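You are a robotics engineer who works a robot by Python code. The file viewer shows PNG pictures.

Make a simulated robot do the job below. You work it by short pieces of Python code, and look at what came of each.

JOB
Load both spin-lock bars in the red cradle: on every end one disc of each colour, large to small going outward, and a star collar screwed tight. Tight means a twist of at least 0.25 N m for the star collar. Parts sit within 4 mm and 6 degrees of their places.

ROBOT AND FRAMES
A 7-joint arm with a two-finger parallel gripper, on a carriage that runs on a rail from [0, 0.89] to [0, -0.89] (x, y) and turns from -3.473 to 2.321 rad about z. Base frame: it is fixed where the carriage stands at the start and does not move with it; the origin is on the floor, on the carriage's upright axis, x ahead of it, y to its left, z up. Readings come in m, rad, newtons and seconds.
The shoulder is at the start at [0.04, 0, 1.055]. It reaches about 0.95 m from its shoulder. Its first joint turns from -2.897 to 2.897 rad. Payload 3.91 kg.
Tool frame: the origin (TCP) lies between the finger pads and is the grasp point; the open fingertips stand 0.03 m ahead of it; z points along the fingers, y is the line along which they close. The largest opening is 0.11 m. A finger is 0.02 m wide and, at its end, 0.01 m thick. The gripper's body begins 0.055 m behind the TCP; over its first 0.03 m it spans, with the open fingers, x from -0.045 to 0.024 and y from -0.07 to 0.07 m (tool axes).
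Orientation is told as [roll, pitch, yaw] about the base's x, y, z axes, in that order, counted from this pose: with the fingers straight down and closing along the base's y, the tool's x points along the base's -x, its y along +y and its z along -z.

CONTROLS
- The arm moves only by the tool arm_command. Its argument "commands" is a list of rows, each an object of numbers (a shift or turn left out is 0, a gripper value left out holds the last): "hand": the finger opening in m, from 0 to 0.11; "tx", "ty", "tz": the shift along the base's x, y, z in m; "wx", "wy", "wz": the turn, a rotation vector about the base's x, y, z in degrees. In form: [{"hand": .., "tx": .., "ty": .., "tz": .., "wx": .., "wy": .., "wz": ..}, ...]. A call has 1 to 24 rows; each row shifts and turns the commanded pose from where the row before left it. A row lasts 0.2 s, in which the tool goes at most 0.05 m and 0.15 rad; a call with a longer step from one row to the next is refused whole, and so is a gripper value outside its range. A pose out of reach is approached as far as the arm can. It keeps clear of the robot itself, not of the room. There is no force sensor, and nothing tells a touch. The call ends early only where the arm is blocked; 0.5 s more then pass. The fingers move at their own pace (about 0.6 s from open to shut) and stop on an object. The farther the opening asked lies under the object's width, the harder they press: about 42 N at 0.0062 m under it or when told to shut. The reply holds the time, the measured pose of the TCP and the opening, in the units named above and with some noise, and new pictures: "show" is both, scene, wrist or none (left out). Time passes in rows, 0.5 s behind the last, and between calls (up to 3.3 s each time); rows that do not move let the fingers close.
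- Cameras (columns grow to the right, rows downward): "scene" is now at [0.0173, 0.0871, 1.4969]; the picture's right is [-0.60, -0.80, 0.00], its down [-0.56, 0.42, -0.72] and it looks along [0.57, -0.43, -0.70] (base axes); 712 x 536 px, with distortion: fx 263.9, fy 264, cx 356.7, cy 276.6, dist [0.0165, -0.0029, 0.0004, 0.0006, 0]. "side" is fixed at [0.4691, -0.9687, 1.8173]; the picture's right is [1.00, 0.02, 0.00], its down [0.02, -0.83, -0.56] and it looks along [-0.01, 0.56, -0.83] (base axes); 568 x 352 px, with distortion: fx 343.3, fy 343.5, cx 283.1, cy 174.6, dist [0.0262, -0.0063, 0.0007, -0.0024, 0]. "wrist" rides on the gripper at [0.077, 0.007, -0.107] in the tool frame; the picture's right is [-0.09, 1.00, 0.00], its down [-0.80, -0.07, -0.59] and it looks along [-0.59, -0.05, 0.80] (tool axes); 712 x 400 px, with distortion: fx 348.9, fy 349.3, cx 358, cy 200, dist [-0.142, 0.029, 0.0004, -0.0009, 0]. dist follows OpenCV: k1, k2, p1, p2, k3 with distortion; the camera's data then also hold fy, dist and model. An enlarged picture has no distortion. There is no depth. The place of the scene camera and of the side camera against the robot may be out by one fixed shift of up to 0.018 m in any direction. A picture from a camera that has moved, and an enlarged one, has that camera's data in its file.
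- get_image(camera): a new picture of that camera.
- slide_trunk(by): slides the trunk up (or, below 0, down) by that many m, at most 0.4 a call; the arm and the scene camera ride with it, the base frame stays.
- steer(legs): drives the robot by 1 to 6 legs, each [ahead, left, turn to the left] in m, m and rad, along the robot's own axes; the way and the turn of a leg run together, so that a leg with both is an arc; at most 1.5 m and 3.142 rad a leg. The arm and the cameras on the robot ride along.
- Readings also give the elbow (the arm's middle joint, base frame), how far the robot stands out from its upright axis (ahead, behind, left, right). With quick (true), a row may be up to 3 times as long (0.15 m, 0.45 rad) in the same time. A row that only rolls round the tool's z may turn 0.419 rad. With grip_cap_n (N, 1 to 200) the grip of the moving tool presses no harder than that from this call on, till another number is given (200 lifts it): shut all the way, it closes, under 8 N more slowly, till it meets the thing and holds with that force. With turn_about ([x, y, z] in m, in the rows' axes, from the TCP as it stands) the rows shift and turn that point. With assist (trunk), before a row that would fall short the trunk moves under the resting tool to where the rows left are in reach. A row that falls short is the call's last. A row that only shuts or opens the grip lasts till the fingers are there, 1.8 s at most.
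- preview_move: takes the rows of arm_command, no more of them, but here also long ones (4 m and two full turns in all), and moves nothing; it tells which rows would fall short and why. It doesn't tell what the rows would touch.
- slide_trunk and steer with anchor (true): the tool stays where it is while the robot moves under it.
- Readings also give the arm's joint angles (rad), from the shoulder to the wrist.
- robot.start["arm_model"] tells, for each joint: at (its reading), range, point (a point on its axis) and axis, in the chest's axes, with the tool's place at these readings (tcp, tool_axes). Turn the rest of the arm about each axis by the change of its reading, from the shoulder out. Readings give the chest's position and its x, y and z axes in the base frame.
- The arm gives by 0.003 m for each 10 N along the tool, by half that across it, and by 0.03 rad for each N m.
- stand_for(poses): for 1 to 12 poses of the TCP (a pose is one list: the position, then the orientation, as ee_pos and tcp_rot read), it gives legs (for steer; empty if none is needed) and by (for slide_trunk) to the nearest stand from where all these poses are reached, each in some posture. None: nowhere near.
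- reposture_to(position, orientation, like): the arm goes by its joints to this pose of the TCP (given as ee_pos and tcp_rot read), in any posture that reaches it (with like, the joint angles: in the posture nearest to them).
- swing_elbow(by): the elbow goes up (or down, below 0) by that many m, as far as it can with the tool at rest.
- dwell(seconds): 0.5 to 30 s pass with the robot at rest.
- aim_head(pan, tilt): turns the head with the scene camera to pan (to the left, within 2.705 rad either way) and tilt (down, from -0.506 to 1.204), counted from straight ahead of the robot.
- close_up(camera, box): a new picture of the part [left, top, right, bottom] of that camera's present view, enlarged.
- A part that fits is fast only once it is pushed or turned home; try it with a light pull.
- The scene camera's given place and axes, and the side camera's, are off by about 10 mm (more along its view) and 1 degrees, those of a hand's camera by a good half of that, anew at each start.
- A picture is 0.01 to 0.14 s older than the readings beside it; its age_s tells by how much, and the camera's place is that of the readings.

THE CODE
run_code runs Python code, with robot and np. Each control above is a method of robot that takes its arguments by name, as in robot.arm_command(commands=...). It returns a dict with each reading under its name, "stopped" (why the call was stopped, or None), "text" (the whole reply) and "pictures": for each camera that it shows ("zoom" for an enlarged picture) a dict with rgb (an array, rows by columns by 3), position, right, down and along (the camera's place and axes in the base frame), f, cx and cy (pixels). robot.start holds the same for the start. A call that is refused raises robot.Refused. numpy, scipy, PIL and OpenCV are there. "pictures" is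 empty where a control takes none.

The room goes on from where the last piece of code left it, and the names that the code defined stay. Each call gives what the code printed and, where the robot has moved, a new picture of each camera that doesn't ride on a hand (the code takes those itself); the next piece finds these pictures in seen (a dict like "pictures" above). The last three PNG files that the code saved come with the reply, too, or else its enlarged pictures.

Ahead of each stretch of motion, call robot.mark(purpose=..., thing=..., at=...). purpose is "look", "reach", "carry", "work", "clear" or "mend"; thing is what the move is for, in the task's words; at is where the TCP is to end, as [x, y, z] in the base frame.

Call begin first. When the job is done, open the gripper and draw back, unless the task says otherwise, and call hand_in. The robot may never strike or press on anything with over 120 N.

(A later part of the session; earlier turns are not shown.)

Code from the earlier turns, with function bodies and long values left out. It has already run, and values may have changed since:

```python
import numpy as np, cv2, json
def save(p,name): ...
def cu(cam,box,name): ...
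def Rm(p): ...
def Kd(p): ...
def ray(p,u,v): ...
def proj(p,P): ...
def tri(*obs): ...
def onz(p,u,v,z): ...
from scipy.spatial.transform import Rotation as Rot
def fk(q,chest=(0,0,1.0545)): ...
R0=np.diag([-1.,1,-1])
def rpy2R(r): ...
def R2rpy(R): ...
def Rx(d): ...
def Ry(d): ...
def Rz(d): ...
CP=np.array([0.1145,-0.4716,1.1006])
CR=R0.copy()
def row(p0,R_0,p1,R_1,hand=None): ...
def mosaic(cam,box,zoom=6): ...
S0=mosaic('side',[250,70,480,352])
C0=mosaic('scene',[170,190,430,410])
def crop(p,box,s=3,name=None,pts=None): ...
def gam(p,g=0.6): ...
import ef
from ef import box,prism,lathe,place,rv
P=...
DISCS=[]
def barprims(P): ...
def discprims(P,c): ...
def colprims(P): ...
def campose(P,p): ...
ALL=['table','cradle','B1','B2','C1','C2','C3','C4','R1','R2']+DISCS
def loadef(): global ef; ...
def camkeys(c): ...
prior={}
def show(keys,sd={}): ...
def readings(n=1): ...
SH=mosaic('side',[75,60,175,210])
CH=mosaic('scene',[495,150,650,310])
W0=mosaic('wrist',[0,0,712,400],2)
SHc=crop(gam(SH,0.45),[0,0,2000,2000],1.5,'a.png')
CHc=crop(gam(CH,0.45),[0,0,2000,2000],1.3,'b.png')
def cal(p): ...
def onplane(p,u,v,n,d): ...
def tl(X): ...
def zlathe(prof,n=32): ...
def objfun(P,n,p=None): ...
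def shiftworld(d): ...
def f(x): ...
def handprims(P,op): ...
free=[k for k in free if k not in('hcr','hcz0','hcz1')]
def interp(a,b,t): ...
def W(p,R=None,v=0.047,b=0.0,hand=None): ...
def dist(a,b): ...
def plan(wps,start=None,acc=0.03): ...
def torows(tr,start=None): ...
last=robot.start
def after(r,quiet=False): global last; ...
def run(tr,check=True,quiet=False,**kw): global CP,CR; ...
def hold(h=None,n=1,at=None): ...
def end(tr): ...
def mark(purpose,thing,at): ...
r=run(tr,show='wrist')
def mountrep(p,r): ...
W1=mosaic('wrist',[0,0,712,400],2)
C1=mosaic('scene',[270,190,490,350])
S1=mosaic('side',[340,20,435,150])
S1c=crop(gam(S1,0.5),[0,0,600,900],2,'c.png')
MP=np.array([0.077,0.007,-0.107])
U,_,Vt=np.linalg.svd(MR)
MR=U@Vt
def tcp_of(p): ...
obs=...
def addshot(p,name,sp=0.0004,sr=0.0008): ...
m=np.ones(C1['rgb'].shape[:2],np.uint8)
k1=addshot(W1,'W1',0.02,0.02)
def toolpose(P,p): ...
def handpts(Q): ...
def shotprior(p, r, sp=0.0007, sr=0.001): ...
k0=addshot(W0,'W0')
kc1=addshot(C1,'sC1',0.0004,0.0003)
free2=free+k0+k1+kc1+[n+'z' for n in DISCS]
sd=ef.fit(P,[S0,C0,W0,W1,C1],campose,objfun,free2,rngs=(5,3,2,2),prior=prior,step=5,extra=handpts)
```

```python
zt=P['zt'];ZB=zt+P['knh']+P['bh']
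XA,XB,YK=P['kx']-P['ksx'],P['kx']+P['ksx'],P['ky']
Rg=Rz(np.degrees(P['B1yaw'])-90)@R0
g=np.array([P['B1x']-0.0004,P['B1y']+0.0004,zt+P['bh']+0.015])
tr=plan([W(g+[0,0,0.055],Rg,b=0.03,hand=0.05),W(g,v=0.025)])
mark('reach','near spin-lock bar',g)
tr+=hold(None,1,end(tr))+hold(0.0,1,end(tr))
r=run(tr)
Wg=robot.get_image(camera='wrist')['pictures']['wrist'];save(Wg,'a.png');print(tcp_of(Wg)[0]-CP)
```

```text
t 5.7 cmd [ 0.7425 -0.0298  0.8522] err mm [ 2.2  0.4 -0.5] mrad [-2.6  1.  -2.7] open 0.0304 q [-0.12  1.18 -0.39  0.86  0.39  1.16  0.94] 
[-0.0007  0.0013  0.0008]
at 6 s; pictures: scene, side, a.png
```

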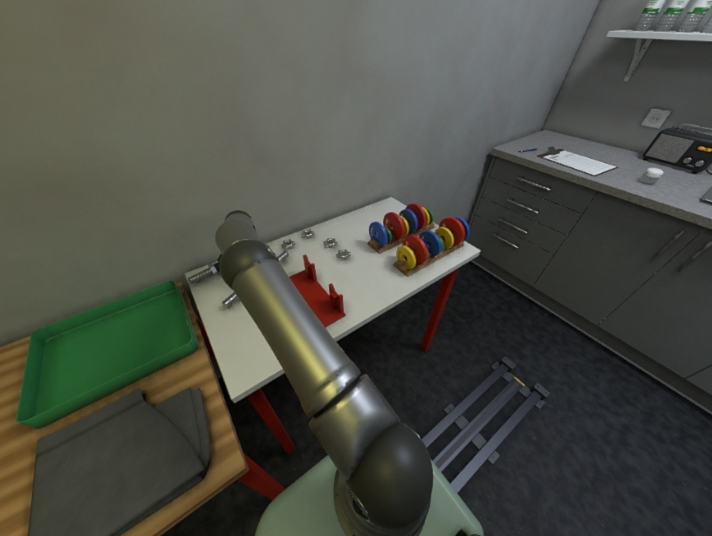

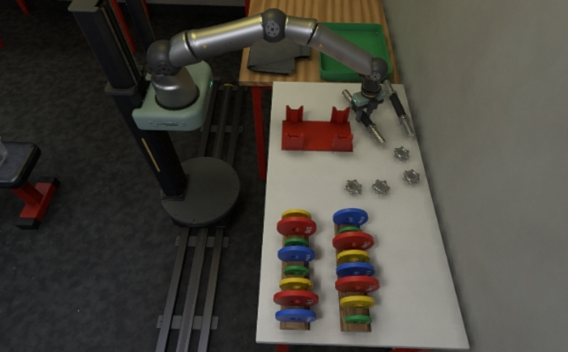

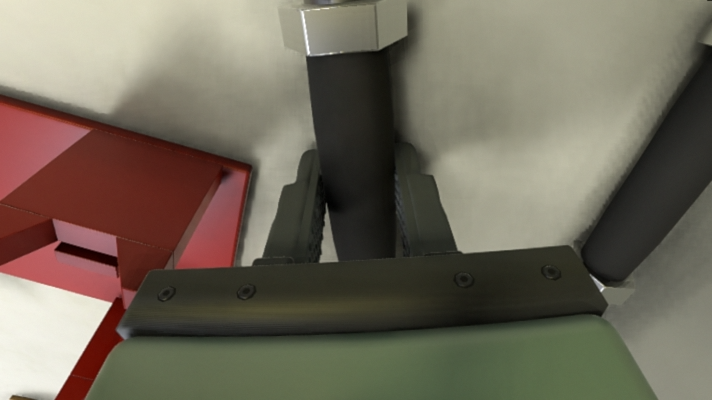

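```python
W2=mosaic('wrist',[0,0,712,400],2);r2=r
RD=Rz(-90)@R0
ab=np.array([XA,YK,ZB+0.015+0.028])
tr=plan([W(CP+[0,0,0.135],v=0.035,b=0.035),W([XA,YK,CP[2]+0.135],RD,b=0.03),W(ab,v=0.025)])
mark('carry','near spin-lock bar',[XA,YK,ZB+0.015])
r=run(tr);r3=r
W3=mosaic('wrist',[0,0,712,400],2);print(tcp_of(W3)[0]-CP)
S3=mosaic('side',[265,70,360,175]);C3=mosaic('scene',[250,240,390,370])
save(gam(W3,.8),'a.png');crop(gam(S3,.7),[0,0,900,900],1.5,'b.png');save(gam(C3,.7),'c.png')
```

```text
t 8.6 cmd [ 0.4791 -0.1206  0.9461] err mm [0.9 0.9 1.2] mrad [2.  4.  2.8] open 0.0307 q [-0.22  0.47 -0.6   1.99  0.36  0.8   0.98] 
[-0.0023  0.0003  0.0012]
at 9 s; pictures: scene, side, a.png, b.png, c.png
```

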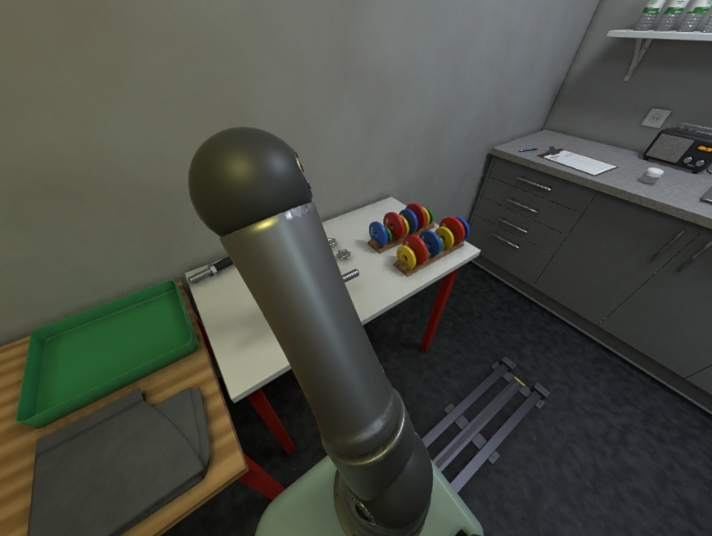

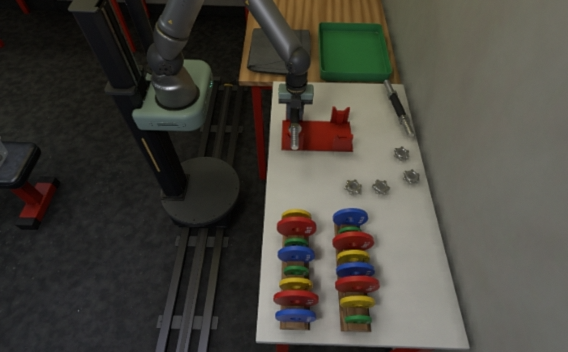

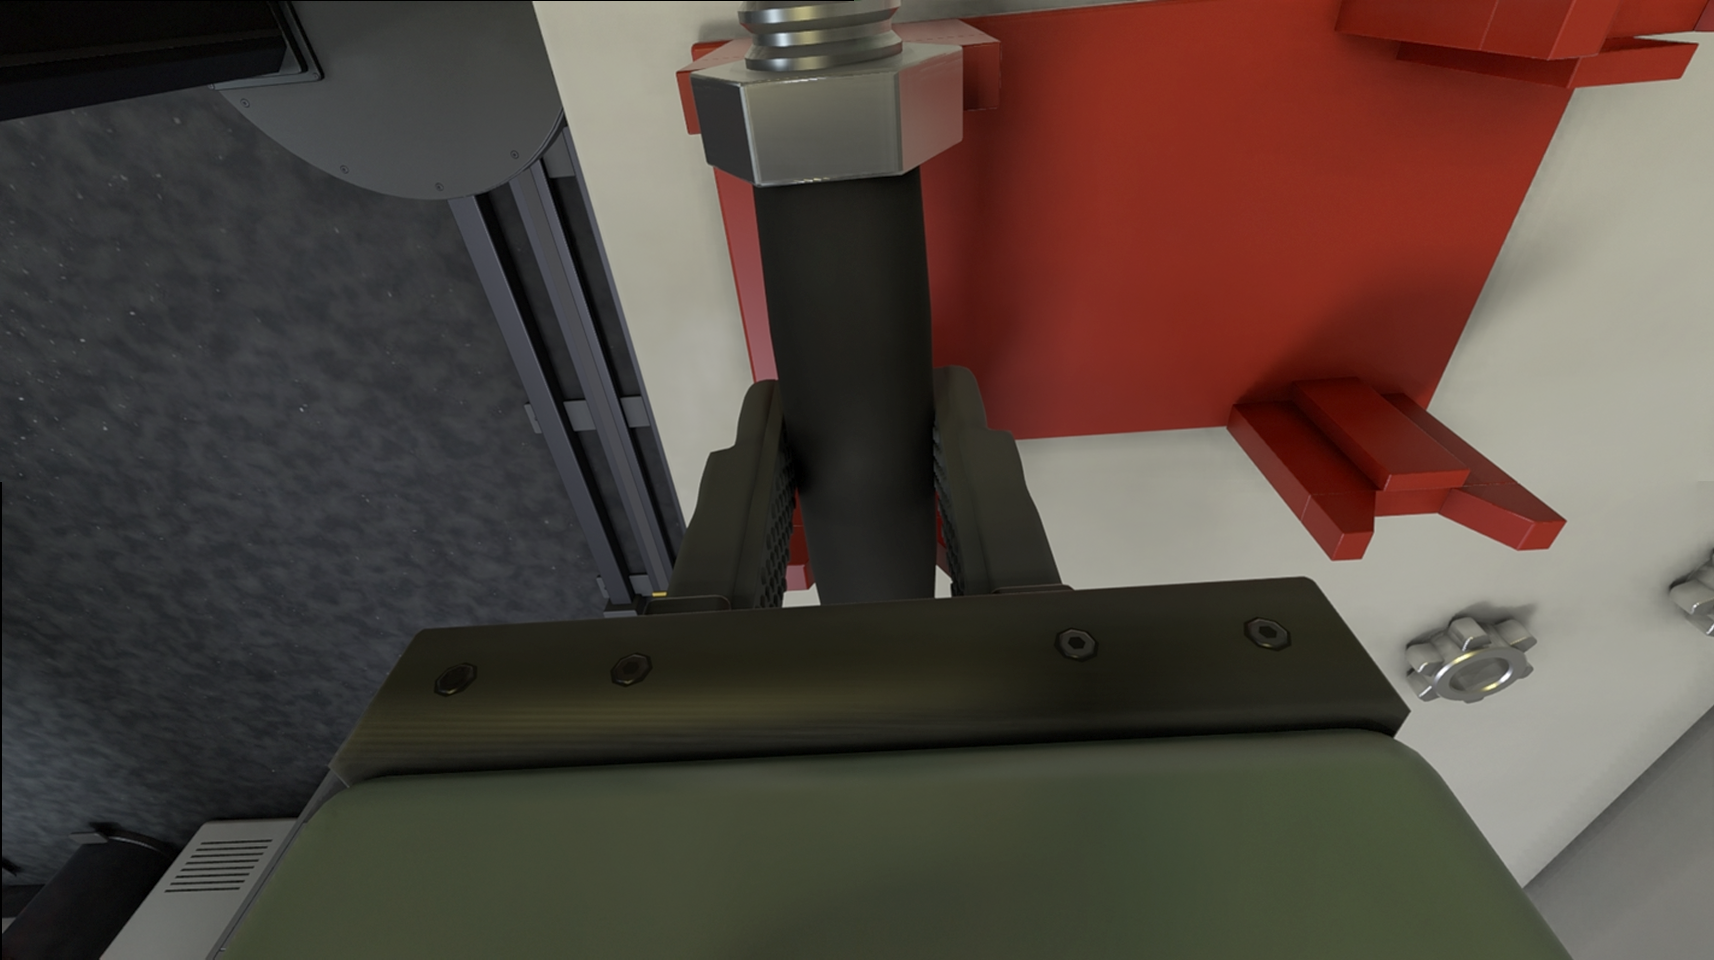

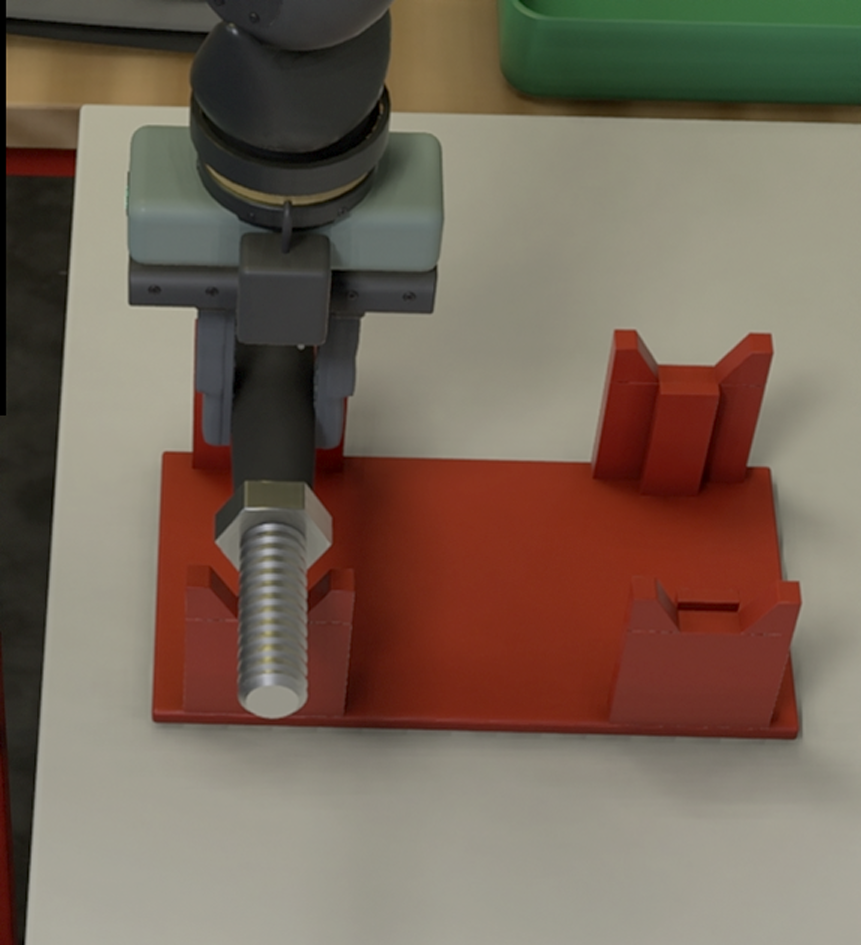

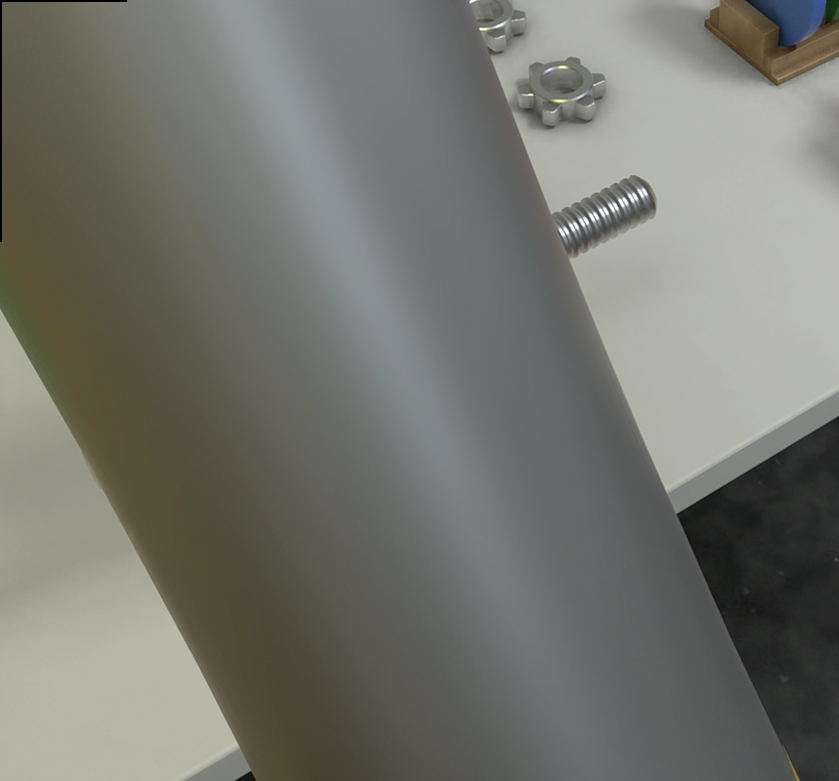

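```python
W2.update(tcp=tcp_of(W2),op=0.0304,objs=['cradle','B2','table'],occ=['hand','B1'],rs=1.5);k2=addshot(W2,'W2',0.003,0.005)
W3.update(tcp=tcp_of(W3),op=0.0307,objs=['cradle','B3','table','C4'],occ=['hand'],rs=1.5);k3=addshot(W3,'W3',0.003,0.005)
S3.update(tcp=W3['tcp'],hw=W3,op=0.0307,objs=['B3','cradle'],occ=['hand'],name='S3')
C3.update(objs=['B3','C4'],name='C3');m=np.zeros(C3['rgb'].shape[:2],np.uint8);cv2.fillPoly(m,[np.array([[485,0],[839,0],[839,781],[800,781]])],1);C3['mask']=m>0
kc3=addshot(C3,'sC3',0.0004,0.0003)
P.update(B3x=XA,B3y=YK,B3z=CP[2]-0.015-zt-P['bh'],B3yaw=0,B3p=0,B3r=0)
b3=['B3'+a for a in('x','y','z','yaw','p','r')]
sd=ef.fit(P,[W2,W3,S3,C3],campose,objfun,k2+k3+b3+kc3,rngs=(16,10,6,3,2),prior=prior,step=5)
show(k2+k3+b3+kc3,sd)
for p,rr in((W2,r2),(W3,r3)):
    t,R=toolpose(P,p);print('true',t,R2rpy(R),'ee',rr['ee_pos'],rr['tcp_rot'],'fk',fk(np.array(rr['joint angles']),rr['chest position'])[0])
print('cmd',CP,'bar',P['B3x'],P['B3y'],P['B3z']+zt+P['bh'],'seat',XA,YK,ZB)
ef.overlay(P,W3,campose,objfun,'a.png');ef.overlay(P,S3,campose,objfun,'b.png',s=2,box=[80,150,560,520]);
```

```text
W2 n 1199 med|r| 0.29; W3 n 1396 med|r| 0.25; S3 n 897 med|r| 0.51; sC3 n 209 med|r| 0.29; 
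W2_x 0.0007, W2_y -0.0017, W2_z -0.0010, W2_a 0.0018(0.0007), W2_b 0.0002(0.0005), W2_c 0.0012(0.0005), W3_x 0.0021, W3_y -0.0001, W3_z -0.0005, W3_a 0.0031(0.0007), W3_b -0.0015(0.0007), W3_c 0.0002(0.0005), B3x 0.4788, B3y -0.1203, B3z 0.0946, B3yaw 0.0055(0.0010), B3p 0.0054(0.0019), B3r -0.0037(0.0046), sC3_x -0.0001(0.0003), sC3_y -0.0000, sC3_z -0.0001(0.0003), sC3_a 0.0000, sC3_b 0.0001, sC3_c -0.0000
true [ 0.7426 -0.03    0.8519] [-0.0015 -0.0004 -1.1522] ee [0.7447, -0.0294, 0.8517] [-0.002, -0.002, -1.152] fk [ 0.7433 -0.0295  0.8512]
true [ 0.479  -0.1201  0.9465] [-0.0041  0.0036 -1.5677] ee [0.48, -0.1197, 0.9473] [-0.004, 0.002, -1.568] fk [ 0.4785 -0.1203  0.9466]
cmd [ 0.4791 -0.1206  0.9461] bar 0.4787837917565608 -0.12033213892740331 0.9317998367487506 seat 0.4790527544136385 -0.12063861856626419 0.9031494762358271
at 9 s; pictures: a.png, b.png
```

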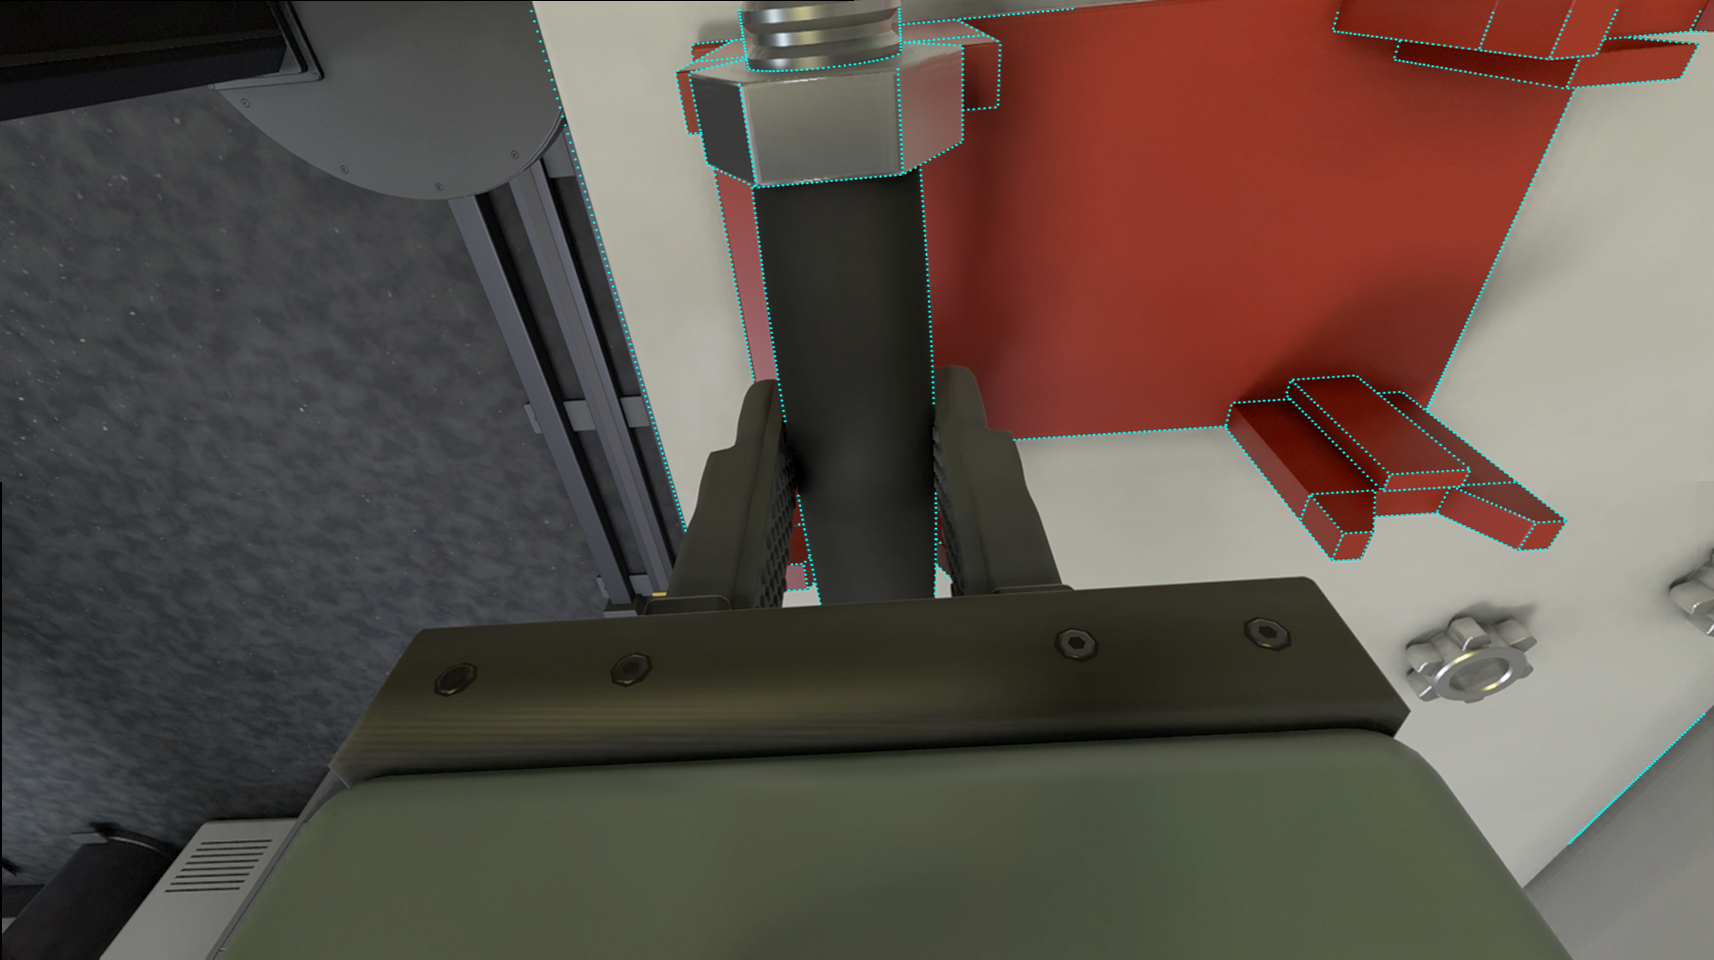

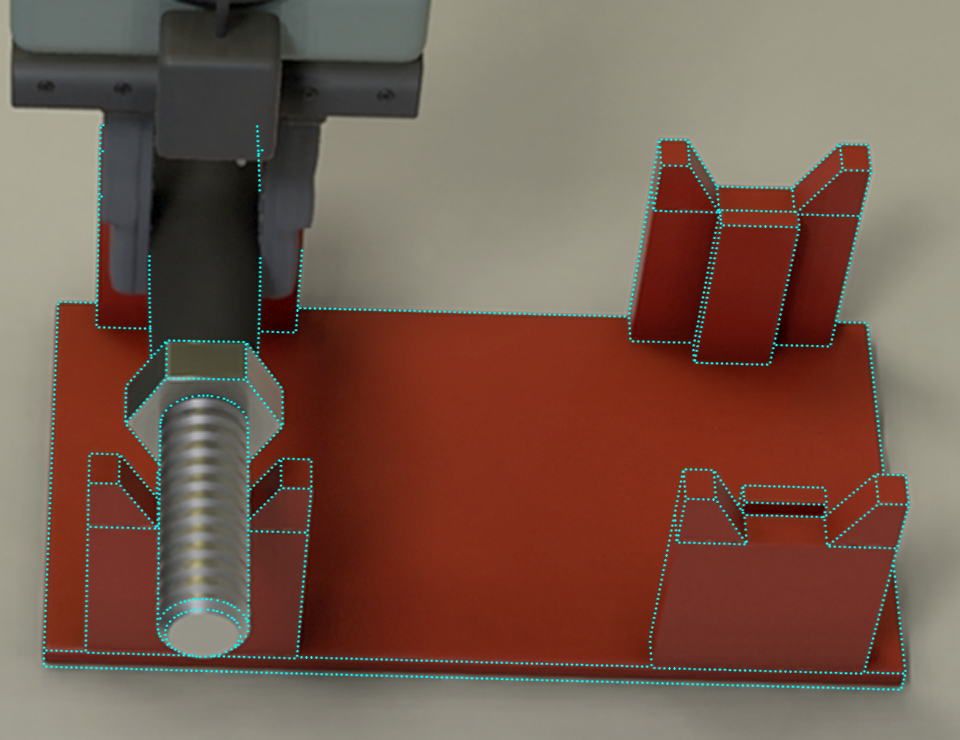

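```python
pl=CP+np.array([XA-P['B3x'],YK-P['B3y'],ZB-(P['B3z']+zt+P['bh'])-0.0003])
tr=plan([W(pl,Rz(-0.3)@CR,v=0.012)]);tr+=hold(None,1,end(tr))
mark('carry','near spin-lock bar',pl);run(tr+hold(0.045,1,end(tr)))
yaw2=np.degrees(P['B2yaw']);TILT=29
R2=Rz(yaw2)@Ry(-TILT)@Rz(-90)@R0
b2=np.array([P['B2x'],P['B2y'],zt+P['bh']]);g2=b2-R2[:,2]*(0.03-0.0055)
pre2=g2-R2[:,2]*0.035
tr=plan([W(CP+[0,0,0.075],v=0.035,b=0.035),W(g2-R2[:,2]*0.13,R2,b=0.05,hand=0.036),W(pre2,v=0.03)])
mark('reach','far spin-lock bar',g2)
r4=run(tr)
W4=mosaic('wrist',[0,0,712,400],2);S4=mosaic('side',[265,70,430,175])
save(gam(W4,.8),'a.png');save(gam(S4,.7),'b.png')
```

```text
t 10.1 cmd [ 0.4793 -0.1209  0.9172] err mm [1.2 0.6 0.5] mrad [-1.  1. -1.] open 0.0452 q [-0.2   0.52 -0.56  2.01  0.41  0.73  0.96] 
t 13.2 cmd [0.8572 0.0183 0.8892] err mm [-1.4 -0.8 -1.6] mrad [-3.5  2.6 -2.7] open 0.0358 q [-0.14  1.23 -0.4   0.73  0.61  0.77  1.14]
at 13 s; pictures: scene, side, a.png, b.png
```

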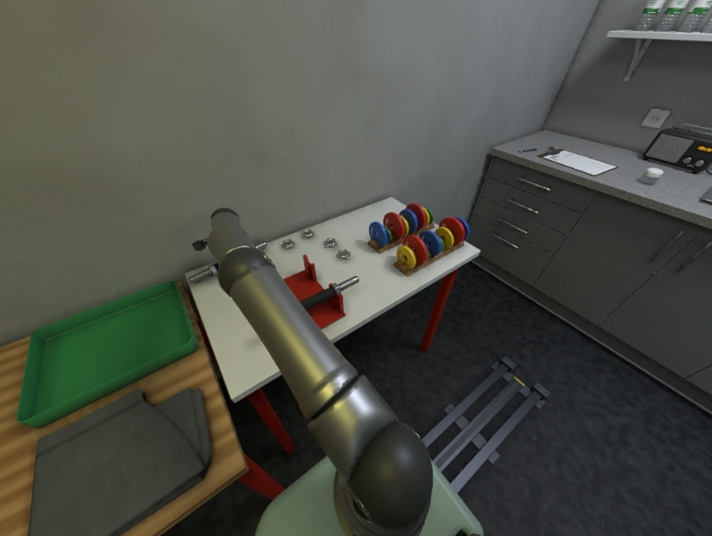

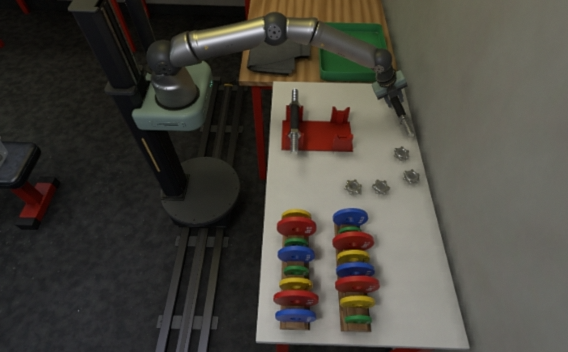

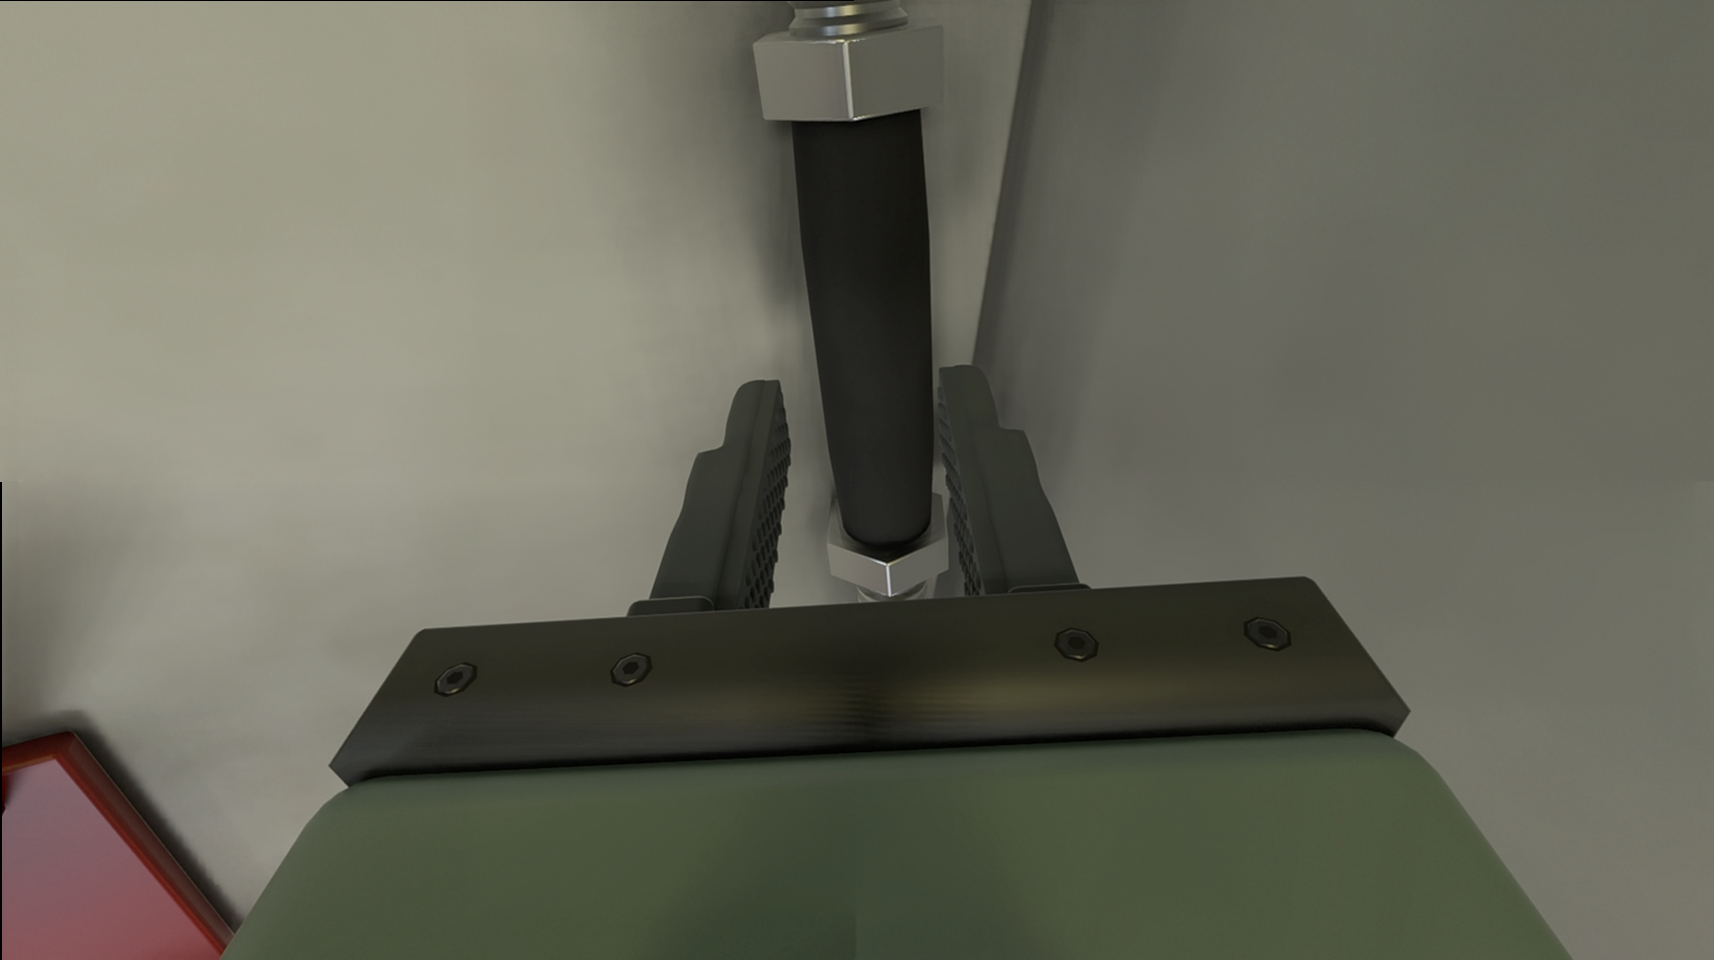

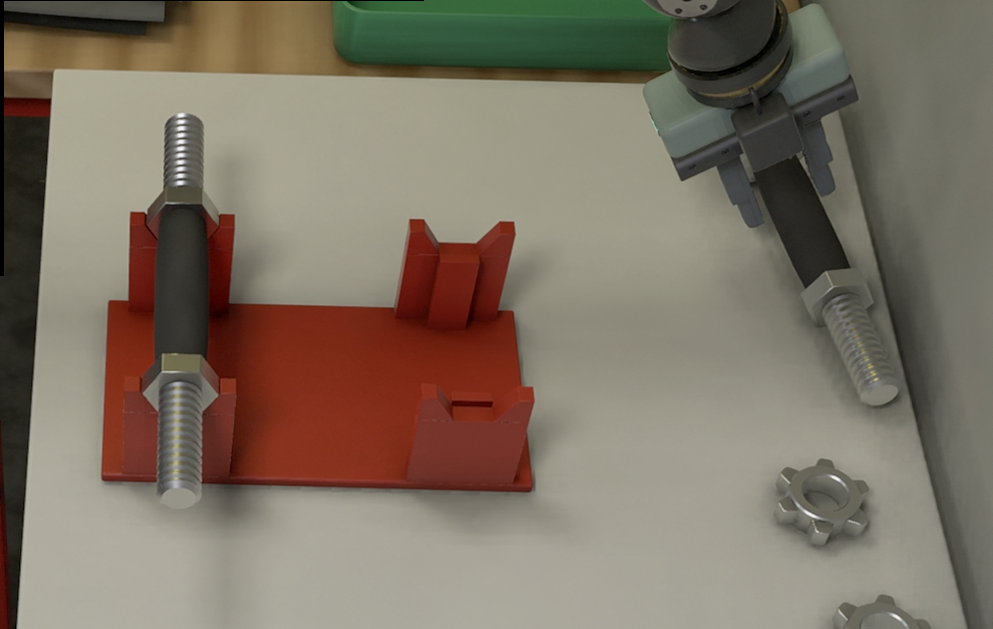

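```python
def wshot(p,name,objs,occ=(),sp=0.001,sr=0.003):
    "wrist picture whose pose prior is the commanded pose"
    p.update(position=CP+CR@MP,op=last['opening'],objs=list(objs),occ=['hand']+list(occ),rs=p['f']/465.,tcp=(CP.copy(),CR.copy()))
    p['right'],p['down'],p['along']=MR@CR.T
    k=addshot(p,name,sp,sr);p['pivot']=CP.copy();return k
k4=wshot(W4,'W4',['B2','cradle','table'])
P.update(BAx=XA,BAy=YK,BAz=P['knh'],BAyaw=0,BAp=0,BAr=0);bA=['BA'+a for a in('x','y','z','yaw','p','r')]
S4.update(objs=['BA','cradle'],name='S4');C4_=mosaic('scene',[290,245,370,330]);C4_.update(objs=['BA','cradle'],name='C4')
m=np.ones(C4_['rgb'].shape[:2],np.uint8);cv2.fillPoly(m,[np.array([[0,200],[300,700],[0,700]])],0);C4_['mask']=m>0
sd=ef.fit(P,[W4,S4,C4_],campose,objfun,k4+bA,rngs=(8,5,3,2),prior=prior,step=5)
show(k4+bA,sd);t,R=toolpose(P,W4);print('bar in tool frame',R.T@(b2-t),'wanted',[0,0,0.0245+0.035])
ef.overlay(P,W4,campose,objfun,'a.png');ef.overlay(P,C4_,campose,objfun,'b.png',s=2);
```

```text
W4 n 494 med|r| 0.43; S4 n 1041 med|r| 0.45; C4 n 621 med|r| 0.27; 
W4_x -0.0025, W4_y -0.0013, W4_z -0.0019, W4_a 0.0016(0.0020), W4_b -0.0028(0.0013), W4_c 0.0033(0.0009), BAx 0.4794, BAy -0.1202, BAz 0.0664, BAyaw -0.0011(0.0011), BAp 0.0008(0.0019), BAr -0.0213(0.0114)
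bar in tool frame [0.0007 0.0031 0.0591] wanted [0, 0, 0.059500000000000004]
at 13 s; pictures: a.png, b.png
```

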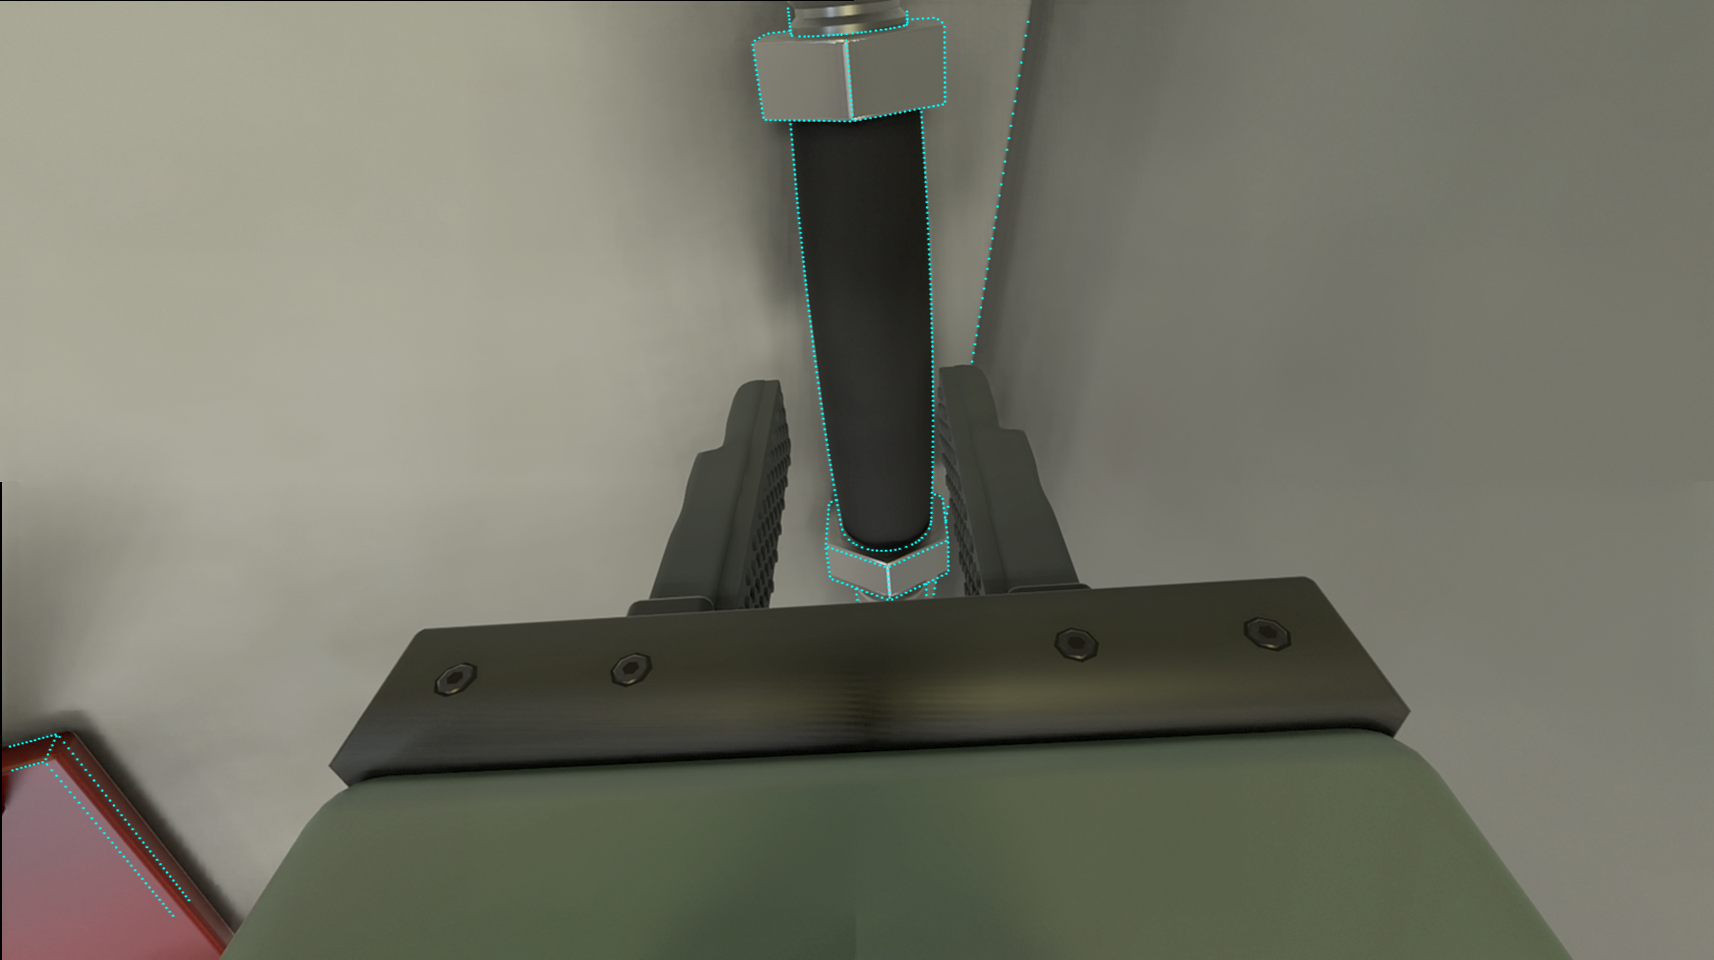

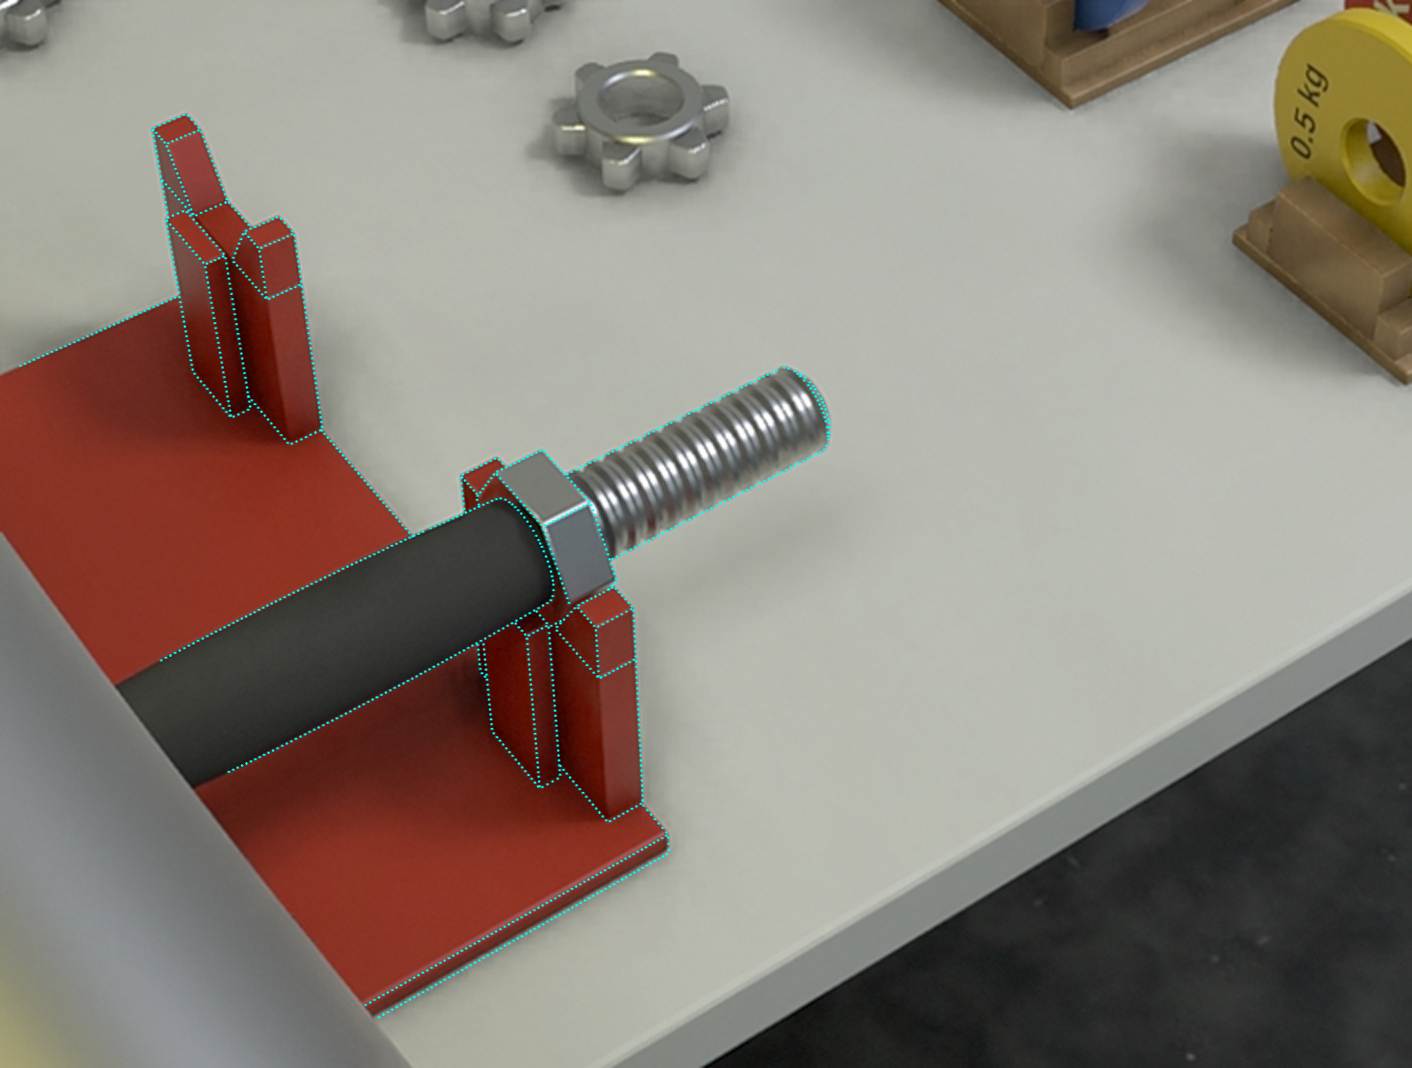

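```python
Pk=dict(P)
for objs in(['B2'],['cradle','table'],['B2','cradle','table']):
    W4['objs']=objs
    for k in k4:P[k]=0;prior[k]=(0,0.003)
    ef.fit(P,[W4],campose,objfun,k4,rngs=(14,10,6,3,2),prior=prior,step=5)
    show(k4);t,R=toolpose(P,W4);print(objs,'bar in tool frame',R.T@(b2-t))
print(fk(np.array(r4['joint angles']),r4['chest position'])[0]-CP,r4['chest position'],r4['chest axes'])
ef.overlay(P,W4,campose,objfun,'a.png');
```

```text
W4 n 414 med|r| 0.25; 
W4_x -0.0032, W4_y -0.0011, W4_z -0.0005, W4_a -0.0004, W4_b -0.0004, W4_c -0.0001
['B2'] bar in tool frame [0.0006 0.0032 0.0607]
W4 n 103 med|r| 0.18; 
W4_x -0.0022, W4_y -0.0013, W4_z -0.0017, W4_a -0.0002, W4_b 0.0004, W4_c 0.0001
['cradle', 'table'] bar in tool frame [0.0009 0.003  0.0592]
W4 n 552 med|r| 0.28; 
W4_x -0.0032, W4_y -0.0011, W4_z -0.0009, W4_a -0.0007, W4_b -0.0022, W4_c -0.0008
['B2', 'cradle', 'table'] bar in tool frame [0.0007 0.0032 0.0604]
[-0.0019  0.0004 -0.001 ] [-0.0007, 0.0003, 1.0546] [[1.0, 0.0, 0.0002], [0.0, 1.0, 0.0], [-0.0002, 0.0, 1.0]]
at 13 s; pictures: a.png
```

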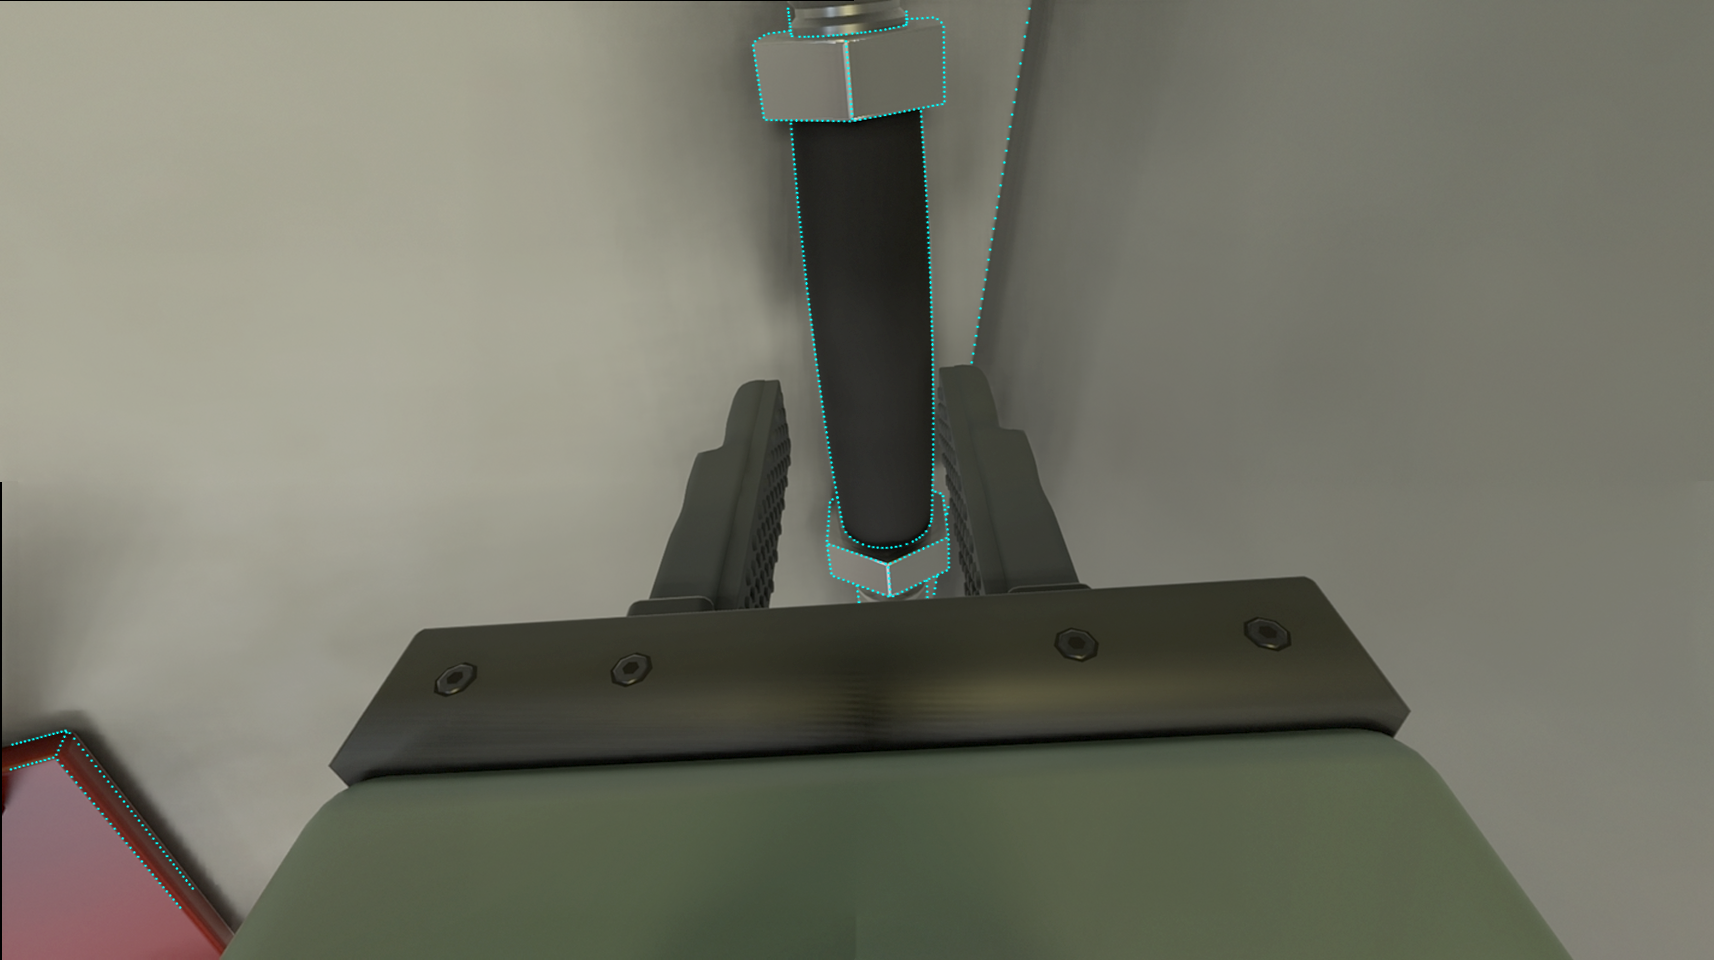

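```python
off=CR@np.array([0.0007,0.0028,0.0604-0.038])
mark('reach','far spin-lock bar',g2)
r5=run(plan([W(CP+off,v=0.012)]))
W5=mosaic('wrist',[0,0,712,400],2);k5=wshot(W5,'W5',['B2','cradle','table'],sp=0.003)
P.update(W5_x=-0.002,W5_y=-0.001,W5_z=-0.001)
ef.fit(P,[W5],campose,objfun,k5,rngs=(14,10,6,3,2),prior=prior,step=5)
show(k5);t,R=toolpose(P,W5);print('bar in tool frame',R.T@(b2-t));print(fk(np.array(r5['joint angles']),r5['chest position'])[0]-CP)
ef.overlay(P,W5,campose,objfun,'a.png');
```

```text
t 14.1 cmd [0.8702 0.0213 0.871 ] err mm [-0.6 -0.7  0.3] mrad [-3.5  2.6 -2.7] open 0.0358 q [-0.11  1.32 -0.41  0.56  0.6   0.82  1.2 ] 
W5 n 464 med|r| 0.19; 
W5_x -0.0027, W5_y -0.0016, W5_z 0.0004, W5_a -0.0010, W5_b 0.0013, W5_c -0.0006
bar in tool frame [ 0.0004 -0.0004  0.0389]
[-0.0011 -0.0009  0.0006]
at 14 s; pictures: scene, side, a.png
```

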